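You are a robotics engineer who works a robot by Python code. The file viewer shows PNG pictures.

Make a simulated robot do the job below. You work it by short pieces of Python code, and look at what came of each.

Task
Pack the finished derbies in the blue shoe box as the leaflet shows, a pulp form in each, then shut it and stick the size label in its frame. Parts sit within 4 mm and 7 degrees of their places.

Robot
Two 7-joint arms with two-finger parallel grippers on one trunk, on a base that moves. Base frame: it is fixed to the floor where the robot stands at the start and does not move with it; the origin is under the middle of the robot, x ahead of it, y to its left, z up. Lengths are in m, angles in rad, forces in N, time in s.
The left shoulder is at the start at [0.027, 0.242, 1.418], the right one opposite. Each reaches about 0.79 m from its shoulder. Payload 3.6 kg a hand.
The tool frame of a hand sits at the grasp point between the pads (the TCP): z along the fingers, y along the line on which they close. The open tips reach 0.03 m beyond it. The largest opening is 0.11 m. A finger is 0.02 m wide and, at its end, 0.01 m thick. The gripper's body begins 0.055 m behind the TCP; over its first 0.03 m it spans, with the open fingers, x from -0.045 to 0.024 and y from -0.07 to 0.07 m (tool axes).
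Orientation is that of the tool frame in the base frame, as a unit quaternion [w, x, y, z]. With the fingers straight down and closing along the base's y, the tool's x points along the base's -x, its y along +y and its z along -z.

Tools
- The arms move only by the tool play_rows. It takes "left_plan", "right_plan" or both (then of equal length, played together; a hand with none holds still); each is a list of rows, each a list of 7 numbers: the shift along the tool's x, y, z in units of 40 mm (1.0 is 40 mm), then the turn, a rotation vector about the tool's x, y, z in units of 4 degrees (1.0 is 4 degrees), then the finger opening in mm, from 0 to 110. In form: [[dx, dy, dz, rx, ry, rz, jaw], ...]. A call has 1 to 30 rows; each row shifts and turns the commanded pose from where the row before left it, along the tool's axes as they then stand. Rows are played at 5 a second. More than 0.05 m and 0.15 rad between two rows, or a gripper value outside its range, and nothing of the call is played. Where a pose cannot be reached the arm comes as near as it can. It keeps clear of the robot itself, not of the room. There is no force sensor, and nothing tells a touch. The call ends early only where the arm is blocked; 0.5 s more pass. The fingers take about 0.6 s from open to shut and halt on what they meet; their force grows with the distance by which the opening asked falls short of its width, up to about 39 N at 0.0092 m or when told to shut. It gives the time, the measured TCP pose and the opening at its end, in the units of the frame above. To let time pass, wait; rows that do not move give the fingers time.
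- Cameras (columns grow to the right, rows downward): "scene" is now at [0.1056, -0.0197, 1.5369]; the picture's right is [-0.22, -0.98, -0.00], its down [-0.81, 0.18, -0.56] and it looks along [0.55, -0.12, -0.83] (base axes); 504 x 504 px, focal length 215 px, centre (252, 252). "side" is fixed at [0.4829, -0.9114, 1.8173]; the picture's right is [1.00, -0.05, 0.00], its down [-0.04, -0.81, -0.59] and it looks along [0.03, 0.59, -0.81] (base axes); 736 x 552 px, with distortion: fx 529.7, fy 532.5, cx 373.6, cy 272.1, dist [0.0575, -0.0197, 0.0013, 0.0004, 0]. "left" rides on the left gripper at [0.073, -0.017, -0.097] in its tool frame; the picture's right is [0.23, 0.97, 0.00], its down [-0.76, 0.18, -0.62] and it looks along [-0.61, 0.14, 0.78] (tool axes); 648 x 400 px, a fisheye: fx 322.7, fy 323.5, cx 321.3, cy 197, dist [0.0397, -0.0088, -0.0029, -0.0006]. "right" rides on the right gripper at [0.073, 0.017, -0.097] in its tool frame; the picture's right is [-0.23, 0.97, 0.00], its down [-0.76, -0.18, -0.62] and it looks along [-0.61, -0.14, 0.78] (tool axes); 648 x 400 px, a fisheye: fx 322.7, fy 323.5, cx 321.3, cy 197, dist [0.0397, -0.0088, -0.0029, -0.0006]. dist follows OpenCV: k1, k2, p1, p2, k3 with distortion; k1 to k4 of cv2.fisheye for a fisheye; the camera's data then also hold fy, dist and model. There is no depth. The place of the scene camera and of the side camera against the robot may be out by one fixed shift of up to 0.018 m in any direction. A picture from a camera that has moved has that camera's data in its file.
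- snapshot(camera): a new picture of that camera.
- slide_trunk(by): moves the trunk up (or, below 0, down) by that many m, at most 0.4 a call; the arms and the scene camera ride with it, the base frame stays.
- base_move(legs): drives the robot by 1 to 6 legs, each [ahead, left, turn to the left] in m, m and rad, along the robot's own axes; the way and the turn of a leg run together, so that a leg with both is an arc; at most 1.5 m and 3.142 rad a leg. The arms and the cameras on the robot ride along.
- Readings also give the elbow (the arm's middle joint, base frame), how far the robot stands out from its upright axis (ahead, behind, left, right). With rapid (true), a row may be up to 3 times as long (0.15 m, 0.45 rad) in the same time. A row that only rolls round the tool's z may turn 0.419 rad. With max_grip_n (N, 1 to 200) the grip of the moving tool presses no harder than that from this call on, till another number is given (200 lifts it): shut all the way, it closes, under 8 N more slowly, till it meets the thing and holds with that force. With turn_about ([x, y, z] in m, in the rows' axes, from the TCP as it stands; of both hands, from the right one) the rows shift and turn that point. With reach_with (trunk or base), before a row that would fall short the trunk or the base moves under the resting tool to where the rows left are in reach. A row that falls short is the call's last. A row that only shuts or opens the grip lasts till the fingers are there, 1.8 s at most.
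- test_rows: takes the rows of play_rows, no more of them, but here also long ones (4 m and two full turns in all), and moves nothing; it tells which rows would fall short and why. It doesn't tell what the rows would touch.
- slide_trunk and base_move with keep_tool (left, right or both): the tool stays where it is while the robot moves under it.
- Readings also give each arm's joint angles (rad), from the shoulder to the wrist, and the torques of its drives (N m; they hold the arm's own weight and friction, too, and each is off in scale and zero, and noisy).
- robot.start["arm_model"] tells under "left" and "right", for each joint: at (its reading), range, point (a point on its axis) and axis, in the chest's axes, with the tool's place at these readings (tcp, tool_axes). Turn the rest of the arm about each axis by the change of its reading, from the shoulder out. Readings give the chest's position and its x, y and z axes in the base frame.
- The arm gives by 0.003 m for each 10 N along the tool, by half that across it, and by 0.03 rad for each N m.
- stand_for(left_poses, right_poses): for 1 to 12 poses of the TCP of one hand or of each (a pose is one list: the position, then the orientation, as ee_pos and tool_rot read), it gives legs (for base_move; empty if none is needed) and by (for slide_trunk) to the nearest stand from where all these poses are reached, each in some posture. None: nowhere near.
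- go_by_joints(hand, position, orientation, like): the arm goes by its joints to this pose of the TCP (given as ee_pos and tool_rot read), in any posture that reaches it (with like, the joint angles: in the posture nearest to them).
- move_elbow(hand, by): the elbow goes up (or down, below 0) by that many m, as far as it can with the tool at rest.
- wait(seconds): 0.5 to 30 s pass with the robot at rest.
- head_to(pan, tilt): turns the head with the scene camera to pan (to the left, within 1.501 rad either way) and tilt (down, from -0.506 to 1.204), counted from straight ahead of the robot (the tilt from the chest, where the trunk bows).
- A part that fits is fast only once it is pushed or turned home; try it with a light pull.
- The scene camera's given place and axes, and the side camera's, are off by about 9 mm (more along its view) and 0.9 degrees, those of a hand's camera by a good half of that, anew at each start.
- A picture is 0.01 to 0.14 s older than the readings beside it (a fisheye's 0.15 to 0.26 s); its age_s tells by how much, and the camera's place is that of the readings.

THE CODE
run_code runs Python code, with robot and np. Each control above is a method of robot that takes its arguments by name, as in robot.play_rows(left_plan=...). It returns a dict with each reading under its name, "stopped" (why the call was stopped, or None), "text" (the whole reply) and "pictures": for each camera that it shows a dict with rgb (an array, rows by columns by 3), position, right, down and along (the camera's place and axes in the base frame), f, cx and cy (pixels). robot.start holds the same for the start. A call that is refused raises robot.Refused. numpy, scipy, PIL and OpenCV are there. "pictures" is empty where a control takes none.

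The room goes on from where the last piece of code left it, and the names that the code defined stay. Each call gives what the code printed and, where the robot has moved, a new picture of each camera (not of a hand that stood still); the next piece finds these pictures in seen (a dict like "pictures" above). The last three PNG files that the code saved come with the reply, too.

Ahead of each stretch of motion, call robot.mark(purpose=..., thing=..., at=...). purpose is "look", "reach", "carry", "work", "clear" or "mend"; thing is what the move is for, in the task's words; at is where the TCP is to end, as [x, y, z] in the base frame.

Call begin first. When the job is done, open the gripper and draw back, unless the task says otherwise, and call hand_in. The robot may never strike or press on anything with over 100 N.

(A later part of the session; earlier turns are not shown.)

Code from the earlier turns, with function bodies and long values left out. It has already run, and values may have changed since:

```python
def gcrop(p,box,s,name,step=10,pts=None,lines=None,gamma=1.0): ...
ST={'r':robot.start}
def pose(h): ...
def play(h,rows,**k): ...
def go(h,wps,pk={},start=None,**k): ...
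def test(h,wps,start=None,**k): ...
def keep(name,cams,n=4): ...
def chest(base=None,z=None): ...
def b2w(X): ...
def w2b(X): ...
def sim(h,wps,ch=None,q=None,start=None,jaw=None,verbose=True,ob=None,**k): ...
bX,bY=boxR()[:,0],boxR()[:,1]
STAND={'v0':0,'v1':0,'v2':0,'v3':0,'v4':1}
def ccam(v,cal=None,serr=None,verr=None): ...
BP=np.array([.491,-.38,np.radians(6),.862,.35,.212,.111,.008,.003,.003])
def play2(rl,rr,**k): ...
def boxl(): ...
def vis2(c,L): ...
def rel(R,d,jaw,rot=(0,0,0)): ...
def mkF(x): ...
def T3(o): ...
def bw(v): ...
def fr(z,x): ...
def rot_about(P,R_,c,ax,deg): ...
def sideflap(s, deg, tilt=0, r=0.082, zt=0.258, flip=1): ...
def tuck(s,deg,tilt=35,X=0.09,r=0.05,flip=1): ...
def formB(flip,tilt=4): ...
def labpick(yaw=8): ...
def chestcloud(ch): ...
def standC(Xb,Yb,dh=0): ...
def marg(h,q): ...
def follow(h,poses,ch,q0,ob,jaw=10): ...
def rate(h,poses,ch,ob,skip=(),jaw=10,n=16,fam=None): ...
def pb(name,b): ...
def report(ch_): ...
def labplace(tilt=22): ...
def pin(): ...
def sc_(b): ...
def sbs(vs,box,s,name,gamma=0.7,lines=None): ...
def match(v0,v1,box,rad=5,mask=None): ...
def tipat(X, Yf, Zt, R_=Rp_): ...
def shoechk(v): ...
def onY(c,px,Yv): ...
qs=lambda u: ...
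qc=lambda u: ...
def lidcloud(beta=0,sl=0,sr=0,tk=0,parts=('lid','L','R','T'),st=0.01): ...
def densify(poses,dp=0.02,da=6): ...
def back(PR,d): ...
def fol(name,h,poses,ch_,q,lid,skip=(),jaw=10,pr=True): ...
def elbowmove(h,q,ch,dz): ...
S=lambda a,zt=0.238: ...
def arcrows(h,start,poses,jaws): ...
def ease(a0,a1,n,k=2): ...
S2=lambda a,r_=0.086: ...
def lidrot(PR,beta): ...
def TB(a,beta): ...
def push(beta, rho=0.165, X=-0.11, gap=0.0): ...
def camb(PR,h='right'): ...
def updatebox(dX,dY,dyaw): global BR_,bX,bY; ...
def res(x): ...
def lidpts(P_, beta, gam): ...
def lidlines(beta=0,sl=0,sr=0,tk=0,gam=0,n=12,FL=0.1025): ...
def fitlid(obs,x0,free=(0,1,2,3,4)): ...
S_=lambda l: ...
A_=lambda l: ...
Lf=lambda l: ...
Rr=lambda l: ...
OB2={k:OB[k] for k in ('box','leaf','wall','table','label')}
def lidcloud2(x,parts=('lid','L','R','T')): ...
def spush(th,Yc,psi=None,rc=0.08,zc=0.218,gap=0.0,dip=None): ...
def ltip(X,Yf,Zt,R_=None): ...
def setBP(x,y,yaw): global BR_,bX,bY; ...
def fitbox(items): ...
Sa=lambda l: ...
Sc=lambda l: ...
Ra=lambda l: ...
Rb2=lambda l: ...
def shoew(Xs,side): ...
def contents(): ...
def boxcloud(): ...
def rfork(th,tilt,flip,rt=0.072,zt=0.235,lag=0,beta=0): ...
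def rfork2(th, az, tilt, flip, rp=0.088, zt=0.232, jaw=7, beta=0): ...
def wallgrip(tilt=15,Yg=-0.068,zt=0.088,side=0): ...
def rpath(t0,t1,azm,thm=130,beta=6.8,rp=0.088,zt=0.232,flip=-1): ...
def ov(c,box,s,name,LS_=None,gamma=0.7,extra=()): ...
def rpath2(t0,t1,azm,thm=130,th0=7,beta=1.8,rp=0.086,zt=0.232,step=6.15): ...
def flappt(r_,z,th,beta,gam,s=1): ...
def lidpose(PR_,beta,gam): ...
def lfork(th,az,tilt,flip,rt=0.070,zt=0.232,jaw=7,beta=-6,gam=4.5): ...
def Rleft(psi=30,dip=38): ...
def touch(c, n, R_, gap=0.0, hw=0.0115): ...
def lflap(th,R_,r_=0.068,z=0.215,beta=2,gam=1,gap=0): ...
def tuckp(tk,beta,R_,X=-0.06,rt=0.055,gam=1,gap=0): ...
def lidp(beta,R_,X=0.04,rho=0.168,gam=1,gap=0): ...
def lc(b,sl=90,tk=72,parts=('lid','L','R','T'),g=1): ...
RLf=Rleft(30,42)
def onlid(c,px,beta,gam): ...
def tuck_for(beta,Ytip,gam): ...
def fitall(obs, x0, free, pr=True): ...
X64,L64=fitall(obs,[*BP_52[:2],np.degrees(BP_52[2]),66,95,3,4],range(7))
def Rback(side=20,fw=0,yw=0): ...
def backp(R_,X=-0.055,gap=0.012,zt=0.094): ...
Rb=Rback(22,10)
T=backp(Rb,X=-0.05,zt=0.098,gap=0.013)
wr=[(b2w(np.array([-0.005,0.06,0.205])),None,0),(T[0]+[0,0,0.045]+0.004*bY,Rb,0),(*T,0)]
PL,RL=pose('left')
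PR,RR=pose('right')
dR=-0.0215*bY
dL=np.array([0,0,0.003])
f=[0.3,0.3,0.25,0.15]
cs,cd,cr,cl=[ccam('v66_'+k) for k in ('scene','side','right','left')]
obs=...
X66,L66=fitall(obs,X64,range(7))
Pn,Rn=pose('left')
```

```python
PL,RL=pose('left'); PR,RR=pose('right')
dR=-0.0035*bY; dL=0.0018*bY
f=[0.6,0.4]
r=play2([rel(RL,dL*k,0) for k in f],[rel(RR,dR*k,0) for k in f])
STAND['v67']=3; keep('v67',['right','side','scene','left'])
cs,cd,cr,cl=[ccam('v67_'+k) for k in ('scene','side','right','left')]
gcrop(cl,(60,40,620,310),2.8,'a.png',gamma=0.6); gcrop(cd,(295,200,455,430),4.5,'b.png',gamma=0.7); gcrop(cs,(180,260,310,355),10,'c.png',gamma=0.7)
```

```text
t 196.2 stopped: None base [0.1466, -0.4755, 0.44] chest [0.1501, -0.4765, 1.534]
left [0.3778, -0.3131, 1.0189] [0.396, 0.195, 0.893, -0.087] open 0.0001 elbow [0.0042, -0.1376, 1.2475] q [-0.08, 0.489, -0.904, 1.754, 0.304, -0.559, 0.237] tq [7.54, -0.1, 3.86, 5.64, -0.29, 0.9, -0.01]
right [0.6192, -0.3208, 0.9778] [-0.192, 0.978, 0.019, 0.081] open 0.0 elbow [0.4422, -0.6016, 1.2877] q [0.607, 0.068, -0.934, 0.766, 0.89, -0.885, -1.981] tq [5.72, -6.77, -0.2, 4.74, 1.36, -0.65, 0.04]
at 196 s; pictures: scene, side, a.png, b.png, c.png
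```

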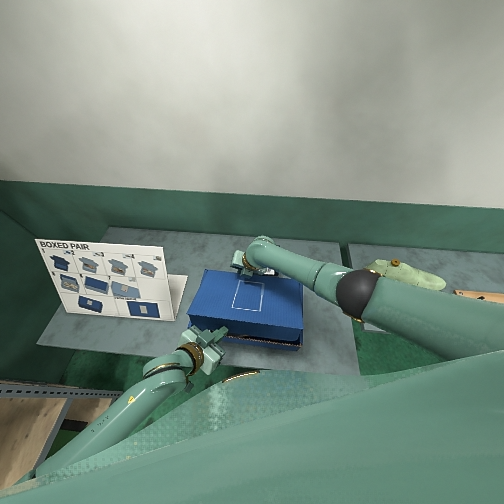

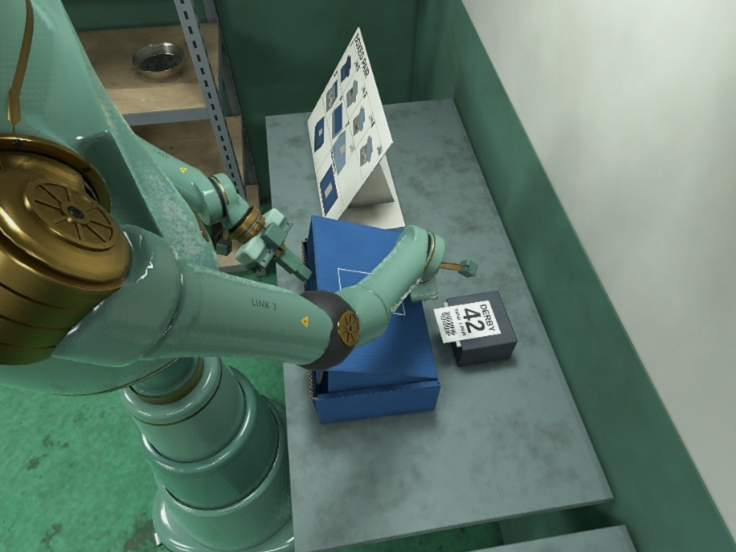

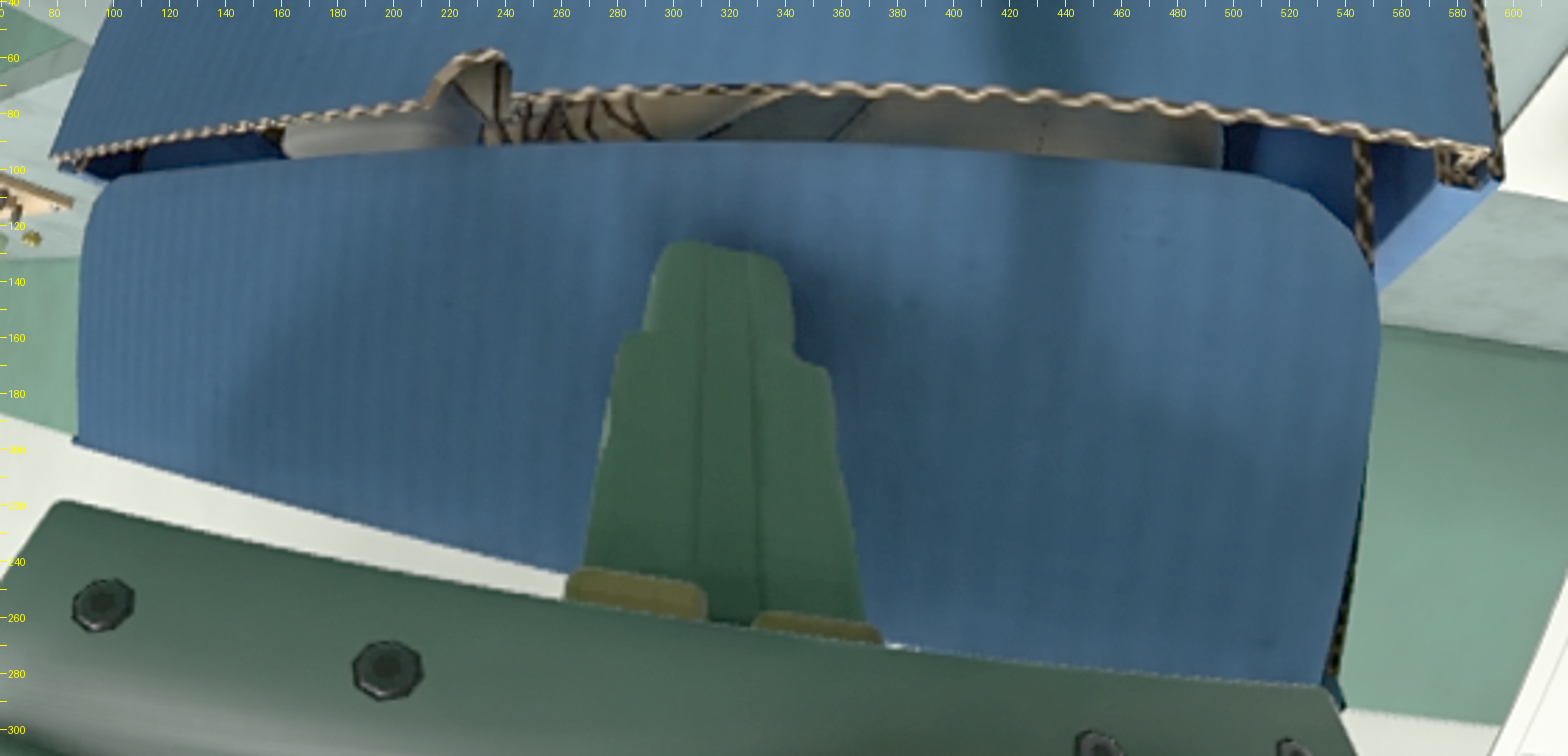

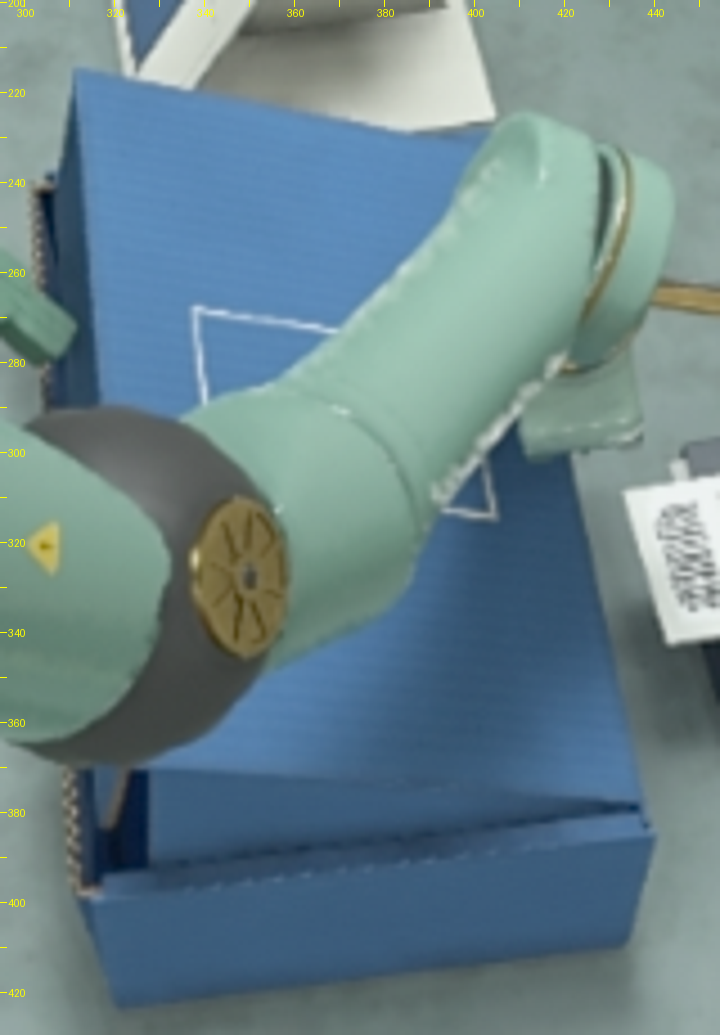

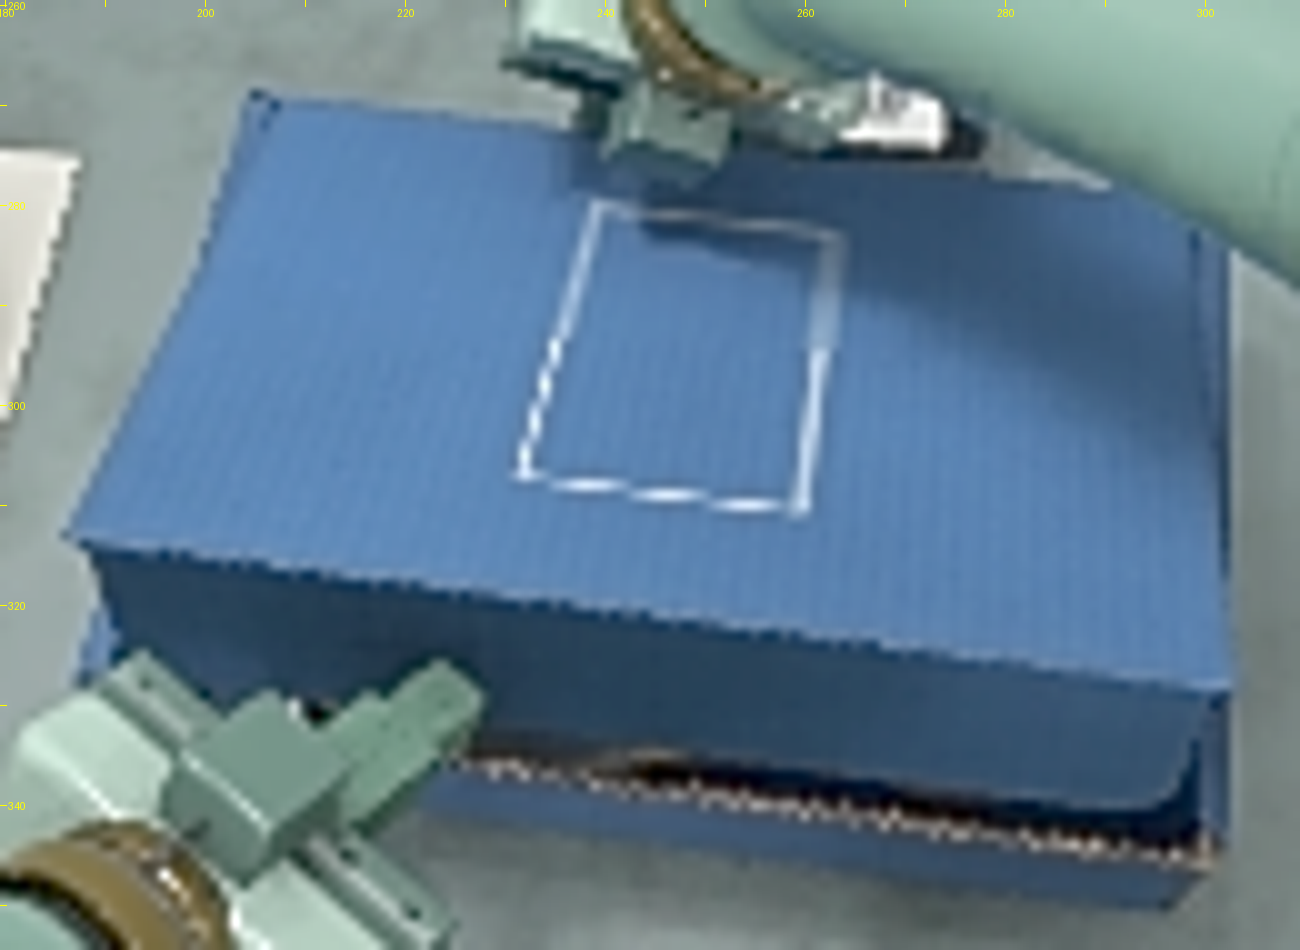

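```python
PL,RL=pose('left')
dL=-0.002*bY+np.array([0,0,-0.019])
robot.mark(purpose='work',thing='tuck flap: slip it down inside the front wall',at=[float(v) for v in PL+dL])
r=play('left',[rel(RL,dL*k,0) for k in (0.25,0.3,0.3,0.15)])
STAND['v68']=3; keep('v68',['right','side','scene','left'])
cs,cd,cr,cl=[ccam('v68_'+k) for k in ('scene','side','right','left')]
gcrop(cl,(60,40,620,310),2.8,'a.png',gamma=0.6); gcrop(cd,(295,200,455,430),4.5,'b.png',gamma=0.7); gcrop(cs,(180,260,310,355),10,'c.png',gamma=0.7)
```

```text
t 197.4 stopped: None base [0.1466, -0.4755, 0.44] chest [0.1502, -0.4765, 1.534]
left [0.3767, -0.314, 1.0] [0.396, 0.195, 0.893, -0.086] open 0.0001 elbow [0.0095, -0.1423, 1.2437] q [-0.073, 0.469, -0.915, 1.674, 0.281, -0.487, 0.213] tq [7.38, 0.05, 4.17, 5.95, -0.31, 0.82, -0.04]
at 197 s; pictures: scene, left, side, a.png, b.png, c.png
```

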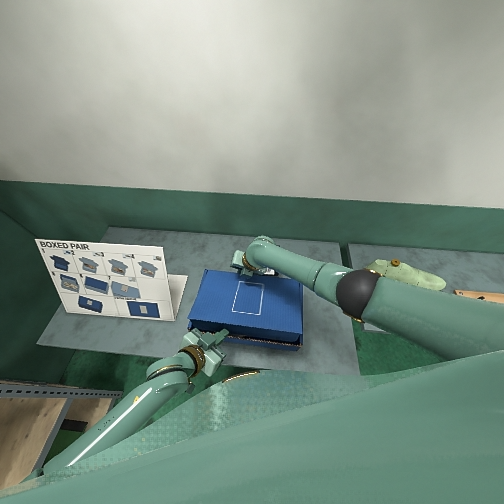

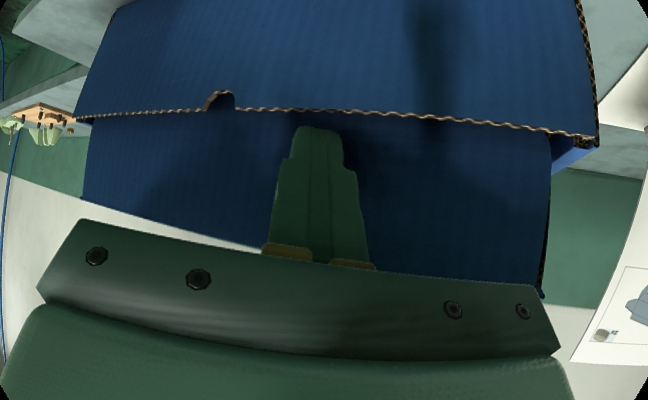

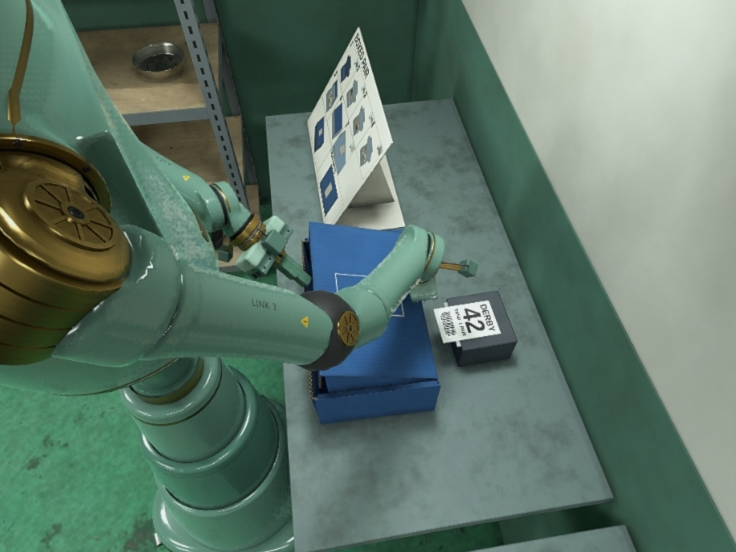

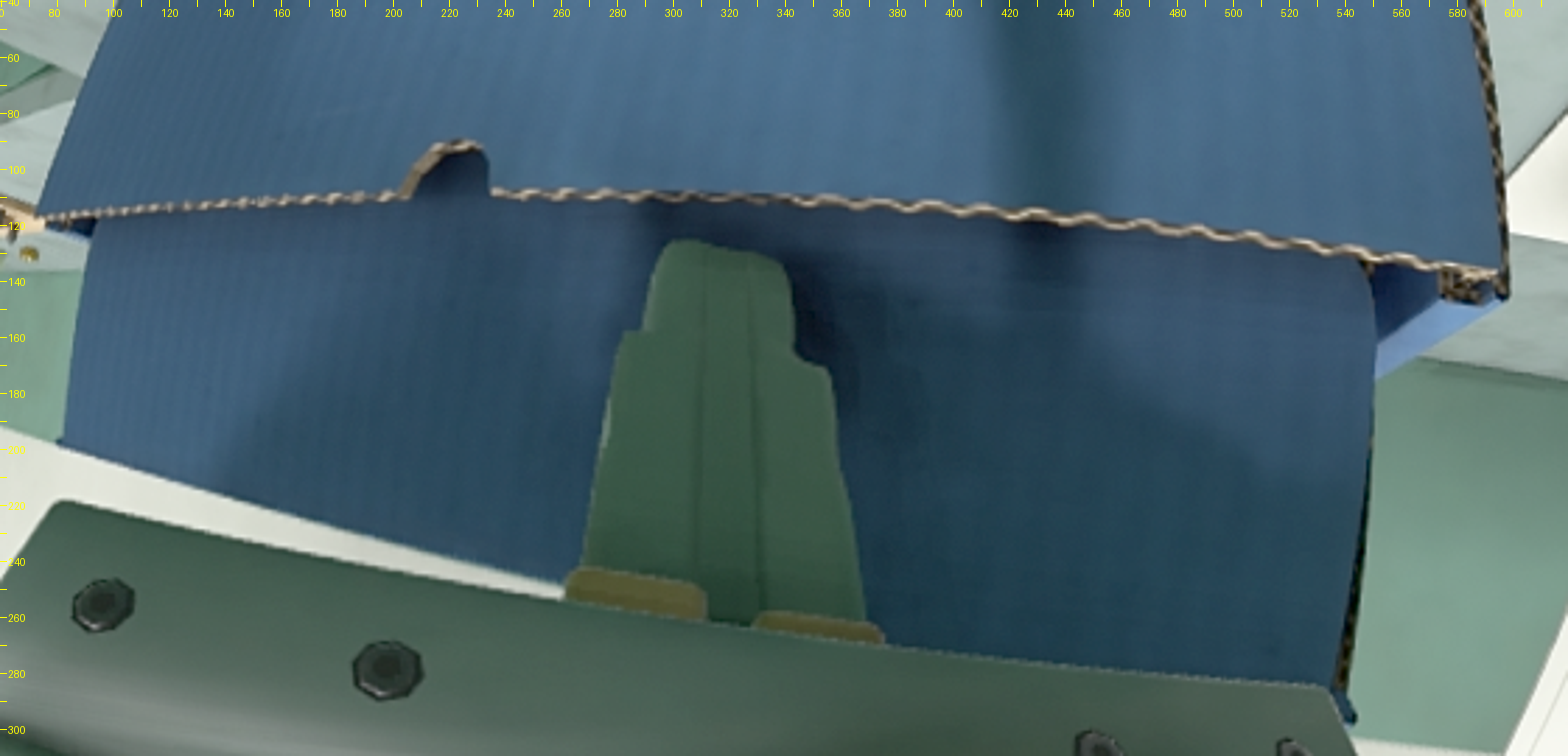

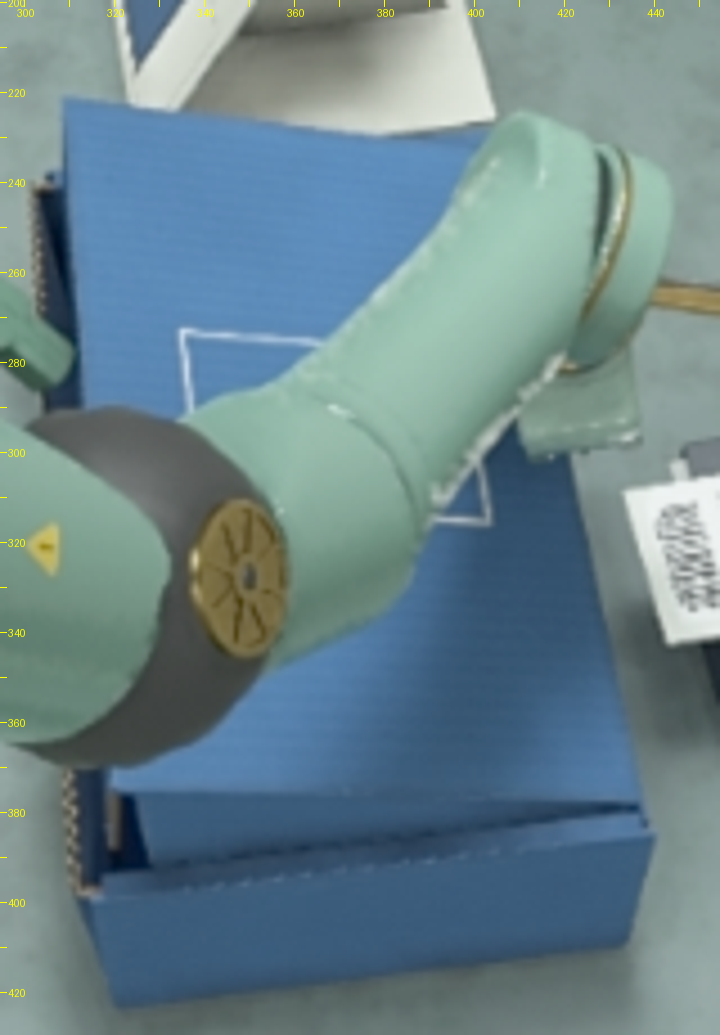

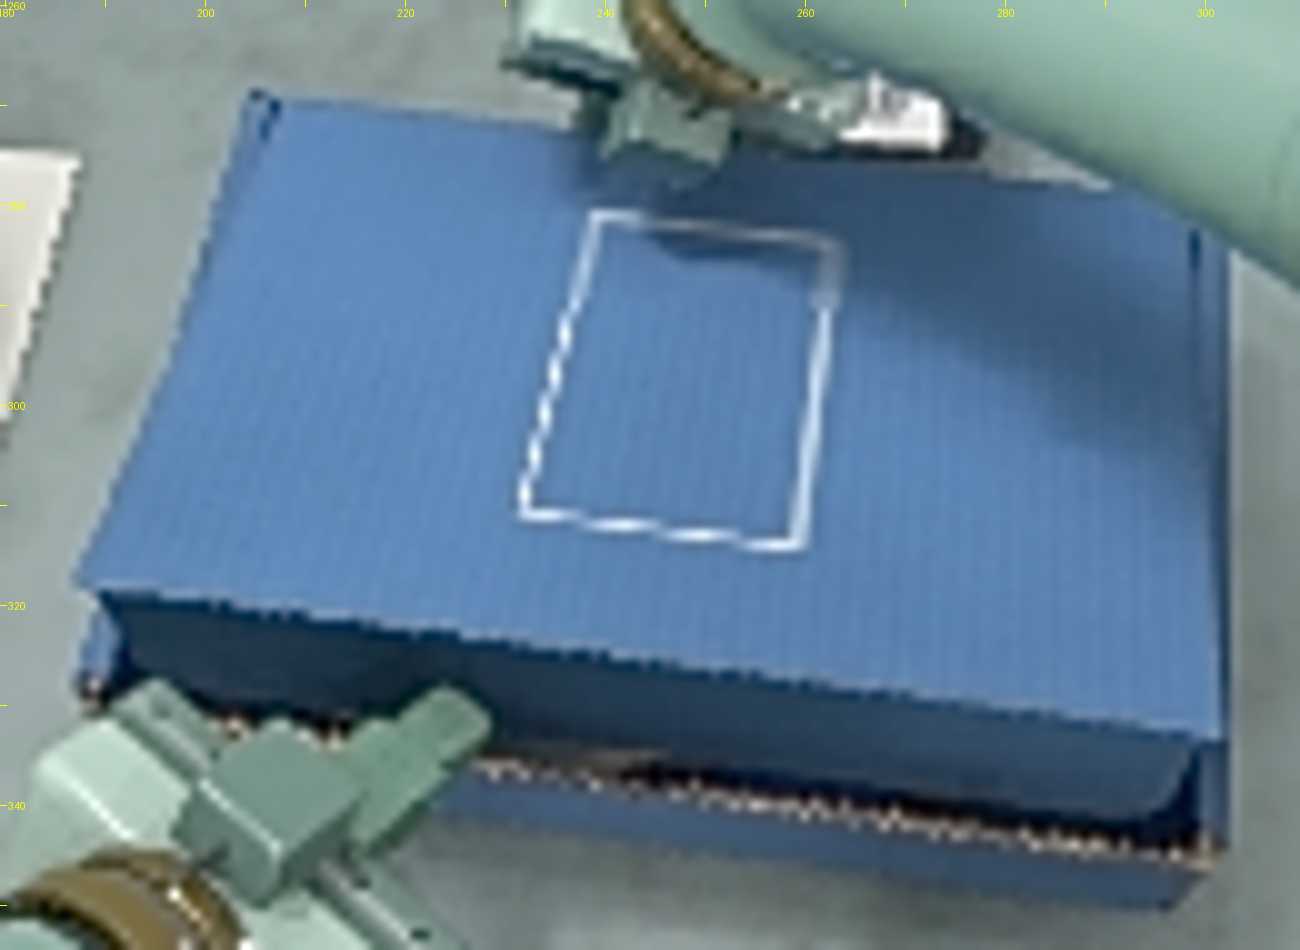

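```python
obs=[(cd,('RB',-1),(433.5,409.3),0.7),(cd,('RT',-1),(440,385),0.7),(cd,('RB',0),(320,423.3),0.7),(cd,('Fedge',0),(308.3,221.3),1),(cd,('Fedge',-1),(318.5,375),1),(cd,'Bedge',[(425,320),(435,368)],0.7),(cd,('FW',-1),(310.7,398.3),0.7),(cd,'FW',[(301.3,245)],0.7),
 (cs,'Fedge',[(195,318.9),(240,324.8),(290,332)],1),(cs,('RB',0),(296,350.2),0.7),(cs,'FB',[(230,341.6),(270,346.9)],0.7),(cs,'Tout',[(245,335.6),(290,341.7)],0.7),(cs,'FW',[(232,337.3),(280,344)],0.7),
 (cl,'FW',[(180,108.5),(300,107.5),(420,114),(520,125)],0.4),(cl,('LT',0),(598.5,146),0.4),(cl,'LT',[(553,174)],0.4),(cl,'Fedge',[(120,209),(240,243),(420,281)],0.15)]
X68,L68=fitall(obs,X66,range(7)); BP_68=BP.copy(); OB2['box']=boxcloud()
PL,RL=pose('left'); qL=np.array(ST['r']['left_joint angles']); ch=chest()
b0=X68[3]
P0=lidp(b0,RLf,X=-0.035,rho=0.178,gam=-1,gap=0.012)
wl=[(PL-0.03*bY+[0,0,0.002],RLf,0),(PL-0.032*bY+[0,0,0.085]+0.01*bX,RLf,0),(P0[0]+[0,0,0.008],RLf,0)]
obn={**OB2,'lid':lidcloud2([b0,91,90,98,-1]),'chest':chestcloud(ch)}
sim('left',wl,ob=obn,blend=0.02,v=0.025)
for b in (b0,80,90): 
    P_=lidp(b,RLf,X=-0.035,rho=0.178,gam=-1); print(np.round(w2b(P_[0]+0.03*RLf[:,2]),4)); qL,*_=fol('press','left',[P_,P_],ch,qL,lc(b,tk=90),skip=('fing-lid',),jaw=3)
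```

```text
dX,dY vs v52 [-0.0015  0.0006] dyaw -1.57 beta,tk,gam,phi [ 72.9 101.   -1.1   4.5] 
res [-0.1  0.4 -0.4 -0.2  0.3  0.2 -0.2  0.  -0.   0.1 -0.6 -0.6 -0.5 -0.1
  0.1  0.5  0.3  0.7  0.3 -0.3  0.9  0.6  0.1 -0.1  0.9  0.9 -0.  -0.1
 -0.3 -0.3  0.4 -0.4 -0.   0.  -0.3 -0.5]
tip outer [ 0.     -0.1053  0.0965] wall outer [-0.     -0.1158  0.1134]
9 rows err 0.0000 lim 0.48 dq 0.10 q [ 0.03  0.41 -0.88  1.82  0.43 -0.78  0.27] elbow [ 0.043 -0.145  1.24 ] [('fing-lid', 0.009, 0), ('fing-box', 0.017, 0), ('upper-chest', 0.027, 3), ('wrist-chest', 0.032, 4), ('fore-chest', 0.046, 4)]
[-0.0401 -0.0569  0.176 ]
  press    err 0.0001 lim 0.76 dq 0.00 [ 0.   0.4 -0.9  1.8  0.4 -0.7  0.3] [(0.04, 'body-lid'), (0.067, 'fing-box')]
[-0.0378 -0.0635  0.1548]
  press    err 0.0000 lim 0.80 dq 0.00 [ 0.   0.4 -0.9  1.7  0.3 -0.6  0.2] [(0.044, 'body-lid'), (0.047, 'fing-box')]
[-0.0321 -0.0697  0.1235]
  press    err 0.0000 lim 0.76 dq 0.00 [ 0.   0.4 -0.9  1.6  0.3 -0.5  0.2] [(0.019, 'fing-box'), (0.049, 'body-box')]
at 197 s; pictures: none, as the robot has not moved
```

```python
robot.mark(purpose='reach',thing='top of the lid, to press it shut',at=[float(v) for v in wl[-1][0]])
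r=go('left',wl,blend=0.02,v=0.025)
STAND['v69']=3; keep('v69',['right','side','scene','left'])
cs,cd,cr,cl=[ccam('v69_'+k) for k in ('scene','side','right','left')]
gcrop(cd,(295,200,455,430),4.5,'b.png',gamma=0.7,lines=vis2(cd,[L68[k] for k in ('FW','Fedge','Ledge','Redge','RT')])); gcrop(cs,(180,260,310,355),10,'c.png',gamma=0.7,lines=vis2(cs,[L68[k] for k in ('FW','Fedge','Ledge','Redge','RT')]))
```

```text
t 199.7 stopped: None base [0.1465, -0.4755, 0.44] chest [0.1499, -0.4762, 1.534]
left [0.4368, -0.3215, 1.0666] [0.396, 0.191, 0.894, -0.085] open 0.0001 elbow [0.0441, -0.146, 1.2348] q [0.035, 0.4, -0.878, 1.81, 0.442, -0.794, 0.265] tq [6.78, -0.51, 2.63, 5.79, 0.11, 0.54, -0.04]
at 200 s; pictures: scene, right, left, side, b.png, c.png
```

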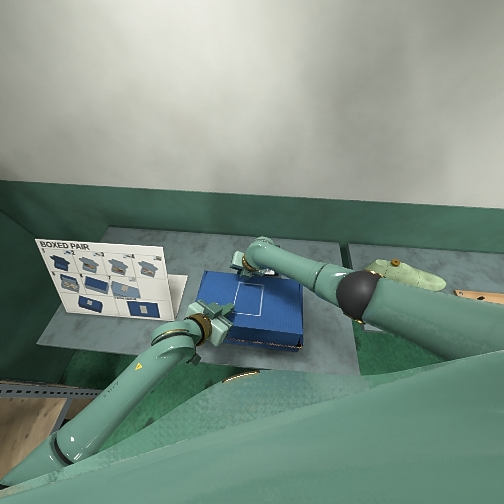

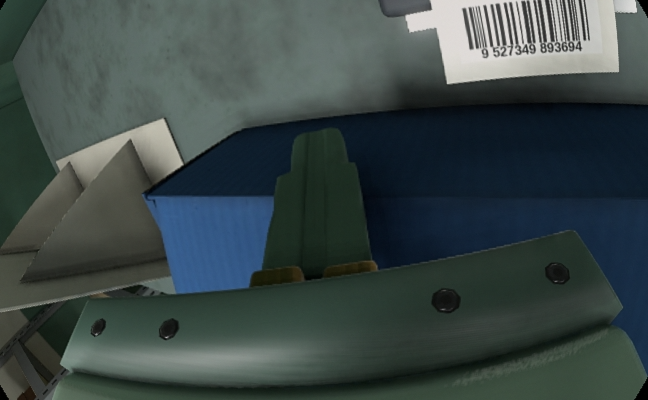

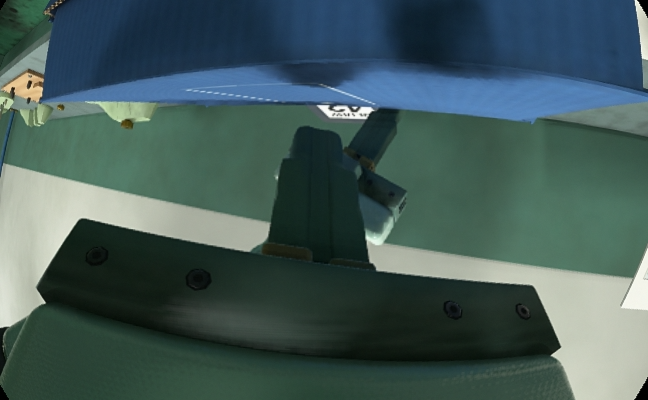

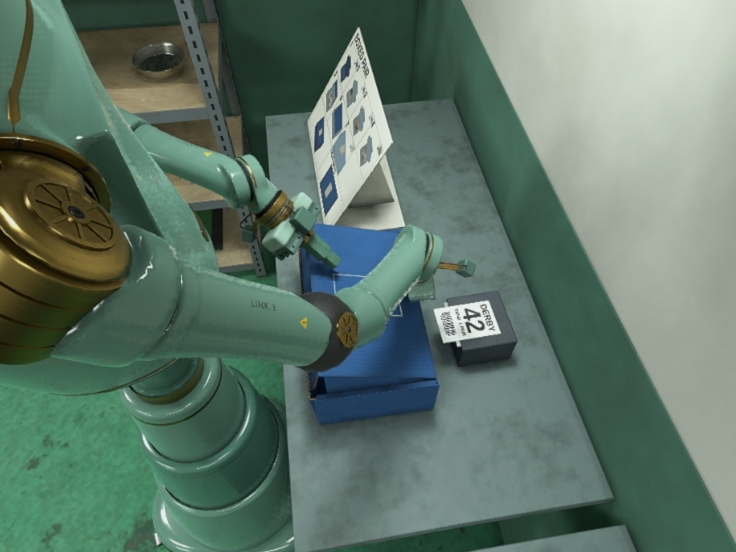

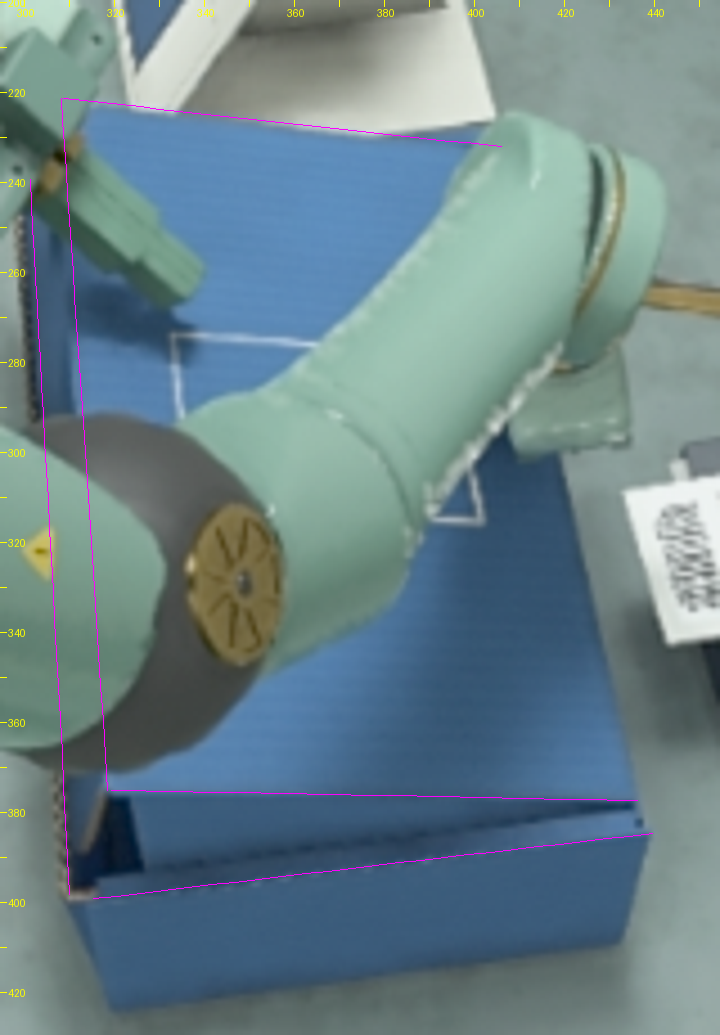

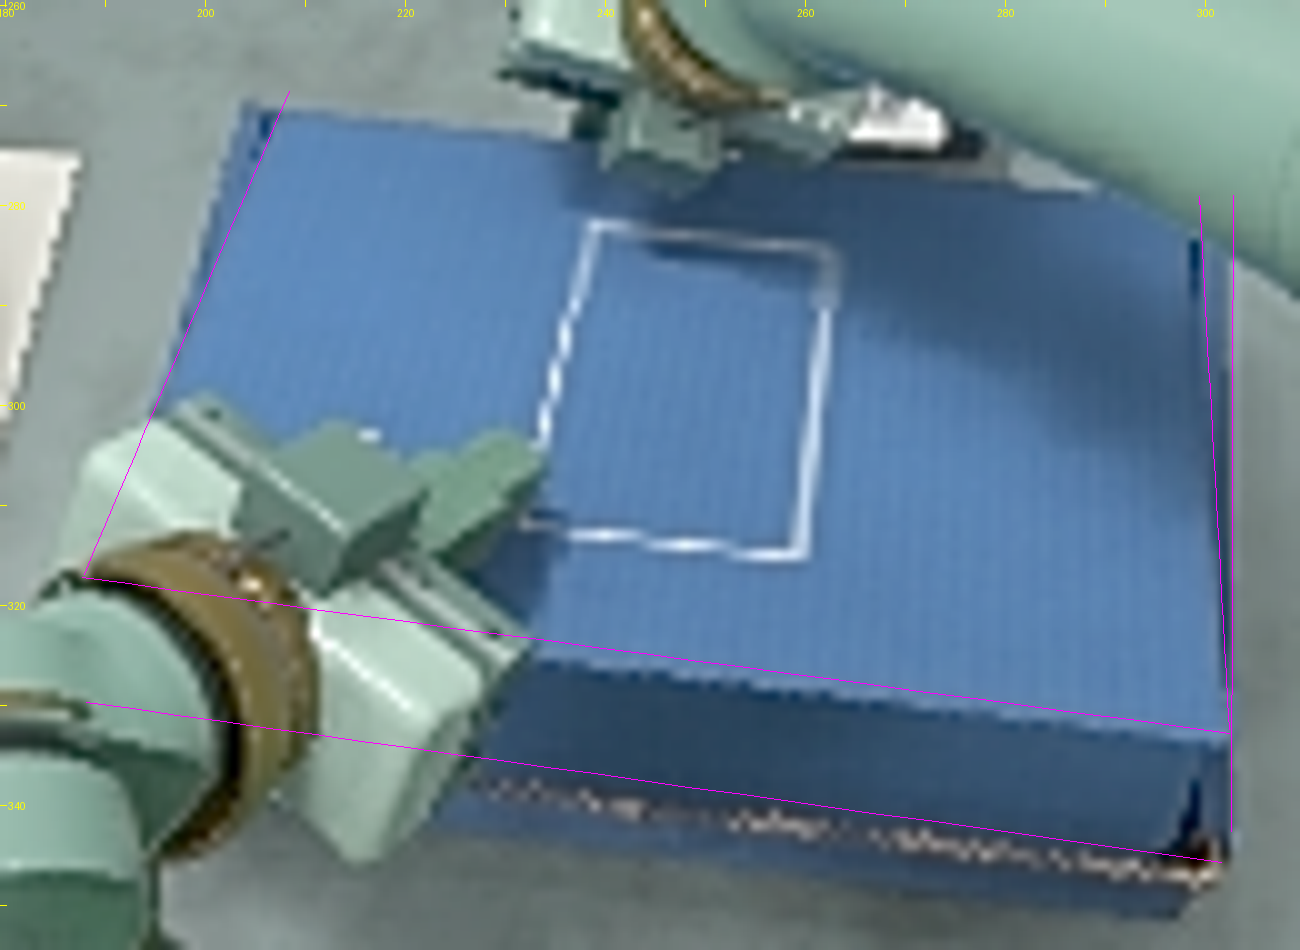

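```python
setBP(BP_68[0]-0.0035*bY[0],BP_68[1]-0.0035*bY[1],BP_68[2]+np.radians(0.5)); OB2['box']=boxcloud()
PL,RL=pose('left')
pl=[lidp(b,RLf,X=-0.035,rho=0.176,gam=0,gap=g) for b,g in ((73,0.008),(74.5,0),(78,0),(81.5,0),(85,0),(87.5,0),(89,0))]
robot.mark(purpose='work',thing='lid: press it shut',at=[float(v) for v in pl[-1][0]])
r=play('left',arcrows('left',(PL,RLf),pl,[0]*len(pl)))
STAND['v70']=3; keep('v70',['right','side','scene','left'])
cs,cd,cr,cl=[ccam('v70_'+k) for k in ('scene','side','right','left')]
gcrop(cl,(0,0,648,260),2.3,'a.png',gamma=0.6,step=20); gcrop(cd,(290,200,450,430),4.5,'b.png',gamma=0.7); gcrop(cs,(180,260,310,355),10,'c.png',gamma=0.7)
```

```text
t 201.3 stopped: None base [0.1465, -0.4755, 0.44] chest [0.1499, -0.4762, 1.534]
left [0.4146, -0.3315, 0.9984] [0.397, 0.191, 0.894, -0.085] open 0.0001 elbow [0.0411, -0.1649, 1.2308] q [-0.01, 0.356, -0.909, 1.583, 0.311, -0.532, 0.183] tq [4.69, -0.39, 2.1, 5.13, -0.06, 0.37, -0.02]
at 201 s; pictures: scene, left, side, a.png, b.png, c.png
```

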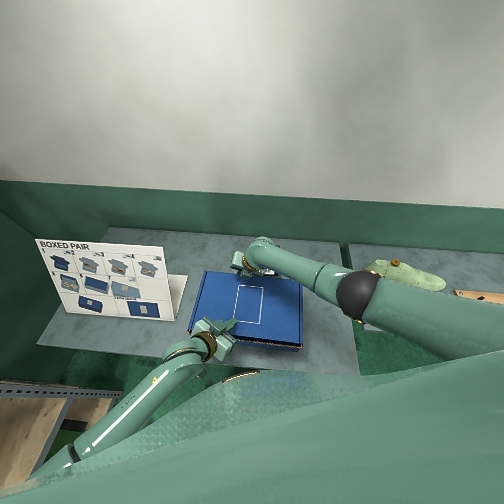

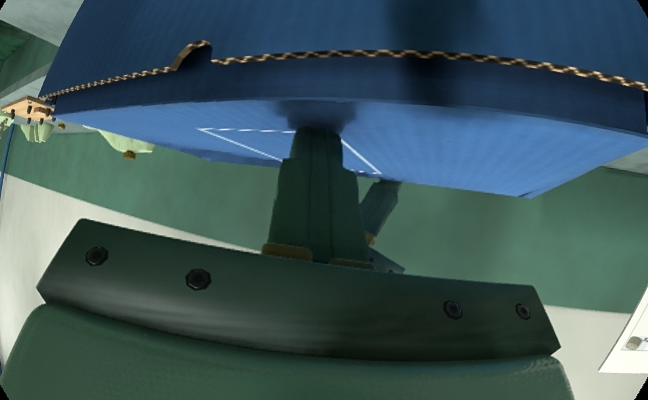

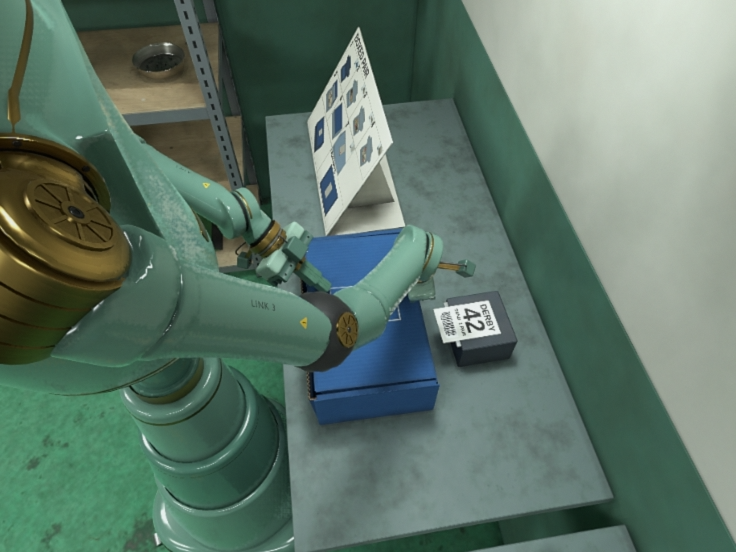

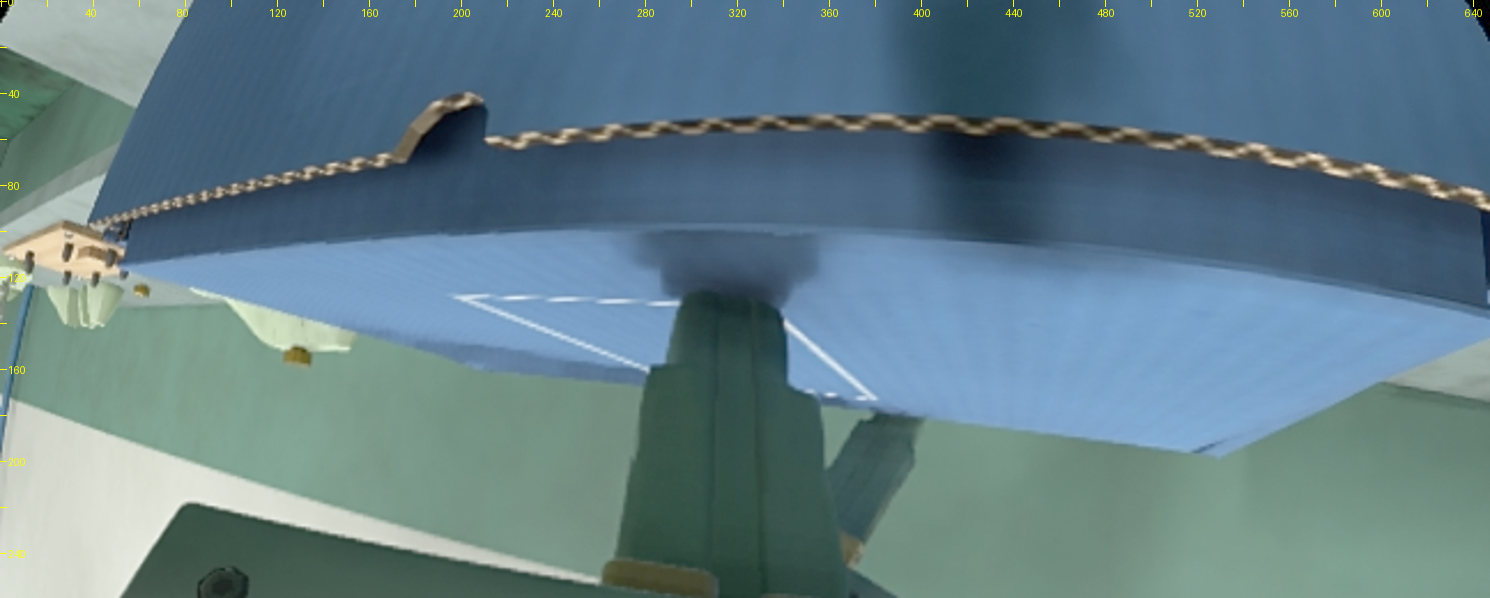

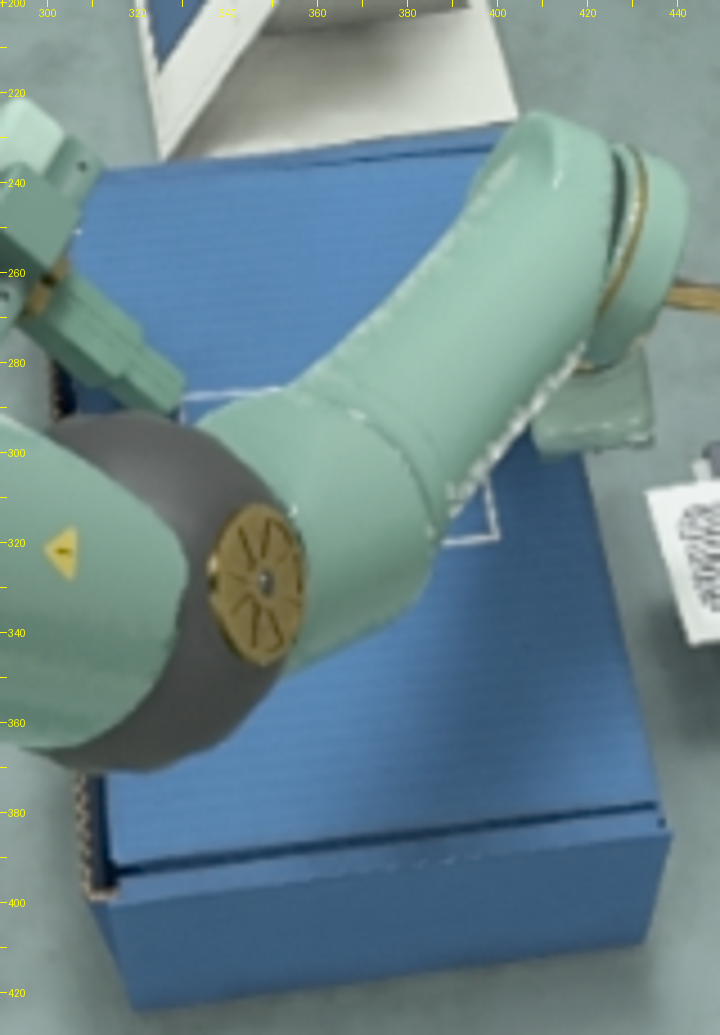

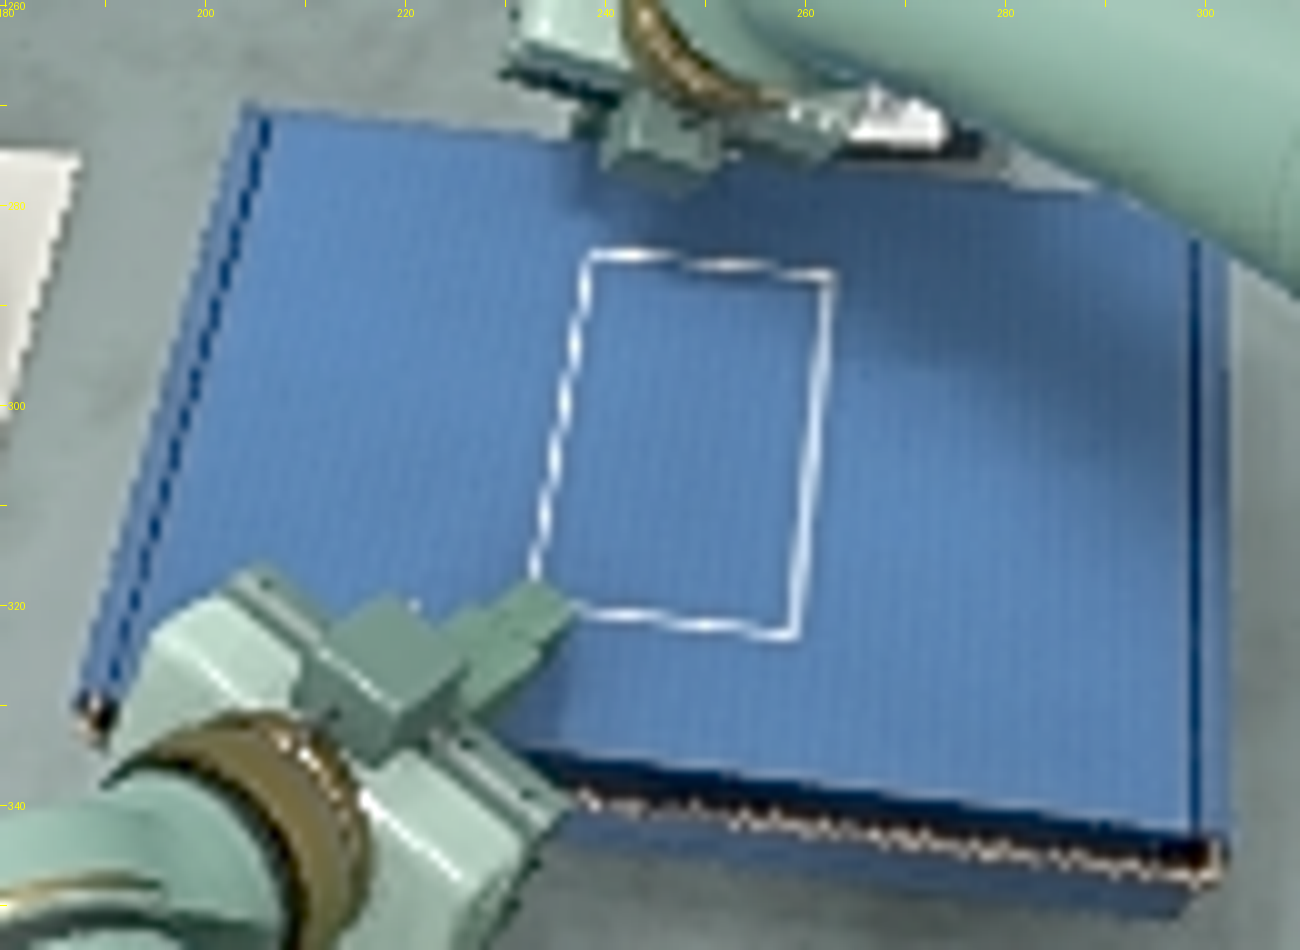

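```python
obs=[(cd,('RB',-1),(432.3,409),0.7),(cd,('RT',-1),(438.5,384.7),0.7),(cd,('RB',0),(319,424),0.7),(cd,('Fedge',-1),(314.5,390.8),1),(cd,'Redge',[(340,388),(420,378.8)],1),(cd,'Bedge',[(423,320),(433,368)],0.7),(cd,('FW',-1),(308.3,398.7),0.7),
 (cs,'Fedge',[(240,335.3),(290,342)],1),(cs,('RB',0),(296.3,351),0.7),(cs,'FB',[(245,344.8),(280,349.2)],0.7),(cs,'FW',[(240,340.3),(280,345.4)],0.7),(cs,'LT',[(203.5,270),(187,329.5)],0.7),(cs,'RT',[(302.3,290),(302.5,340)],0.7),
 (cl,'FW',[(100,80),(300,51.7),(420,49.3),(560,64.5)],0.4),(cl,'Fedge',[(120,107),(240,99.5),(380,99.8),(560,118)],0.4),(cl,'Bedge',[(420,182),(510,195.3)],0.4)]
X70,L70=fitall(obs,[*BP[:2],np.degrees(BP[2]),88,88,-1,5],(0,1,2,3,5,6)); BP_70=BP.copy(); OB2['box']=boxcloud()
print('front edge Z',np.round(w2b(L70['Fedge'][12]),4))
Pn,Rn=pose('left'); print([np.round(w2b(Pn+Rn@np.array([x,y,0.03])),4) for x in (0.01,) for y in (-0.0115,0.0115)])
for px in [(238.3,285),(262.3,286.9),(258.7,322.9)]: print(np.round(onlid(cs,px,X70[3],X70[5]),4))
for px in [(400,319.3),(330.3,287.5)]: print(np.round(onlid(cd,px,X70[3],X70[5]),4))
```

```text
dX,dY vs v52 [-0.0022 -0.0056] dyaw -0.25 beta,tk,gam,phi [88.7 88.  -1.   6.8] 
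res [-0.3 -0.4 -0.5 -1.   0.3  0.4 -0.4  0.6 -0.  -1.  -1.2 -0.4 -1.6  0.8
  0.3  1.2  0.5 -0.3  0.3  0.5 -0.5 -0.2 -0.4 -0.6  0.1 -0.5  0.7  0.3
  0.6 -0.1  0.1 -0.1  0.1 -0.1  3.   2.3]
tip outer [-0.     -0.1105  0.0401] wall outer [ 0.     -0.1204  0.1134]
front edge Z [-0.     -0.1052  0.1217]
[array([-0.0267, -0.0755,  0.1195]), array([-0.0467, -0.0641,  0.1195])]
[-0.0432  0.0432]
[0.0402 0.0414]
[0.0394 0.1658]
[0.0452 0.039 ]
[-0.0425  0.1605]
at 201 s; pictures: none, as the robot has not moved
```

```python
PL,RL=pose('left'); qL=np.array(ST['r']['left_joint angles'])
robot.mark(purpose='work',thing='lid: press it flush',at=[float(v) for v in PL-[0,0,0.005]])
r=play('left',[rel(RL,[0,0,-0.003],0),rel(RL,[0,0,-0.002],0)])
keep('v71',['left','scene']); STAND['v71']=3
PL,RL=pose('left')
def fwp(Yc,zc=0.103,X=-0.058): return touch(b2w(np.array([X,Yc,zc])),-bY,RLf)
f0=fwp(-0.128)
wl=[(PL+[0,0,0.016]-0.012*bY,RLf,0),(np.r_[f0[0][:2]-0.004*bY[:2],PL[2]+0.012],RLf,0),(*f0,0)]
obn={**OB2,'lid':lidcloud2([90,91,90,85,-1]),'chest':chestcloud(chest()),'fw':b2w(np.array([[x,-0.1204,0.1134] for x in np.linspace(-0.17,0.17,60)]))}
sim('left',wl,ob=obn,blend=0.015,v=0.022); test('left',wl,blend=0.015,v=0.022)
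print(np.round(w2b(f0[0]+0.03*RLf[:,2]),4),np.round(f0[0]+RLf@[0.09,-0.02,-0.11],3))
```

```text
t 202.2 stopped: None base [0.1465, -0.4755, 0.44] chest [0.1498, -0.4762, 1.534]
left [0.4143, -0.3308, 0.9944] [0.397, 0.189, 0.894, -0.084] open 0.0001 elbow [0.0396, -0.1651, 1.2328] q [-0.009, 0.353, -0.913, 1.562, 0.307, -0.513, 0.176] tq [5.55, -0.61, 1.95, 4.75, -0.01, 0.4, -0.05]
7 rows err 0.0001 lim 0.76 dq 0.08 q [-0.18  0.45 -0.87  1.59  0.17 -0.34  0.15] elbow [-0.016 -0.161  1.244] [('fing-fw', 0.009, 5), ('fing-lid', 0.01, 0), ('fing-box', 0.017, 2), ('upper-chest', 0.027, 4), ('body-lid', 0.057, 0)]
7 rows: every row is in reach
[-0.051  -0.1389  0.0963] [ 0.201 -0.281  0.974]
at 202 s; pictures: scene, left, side
```

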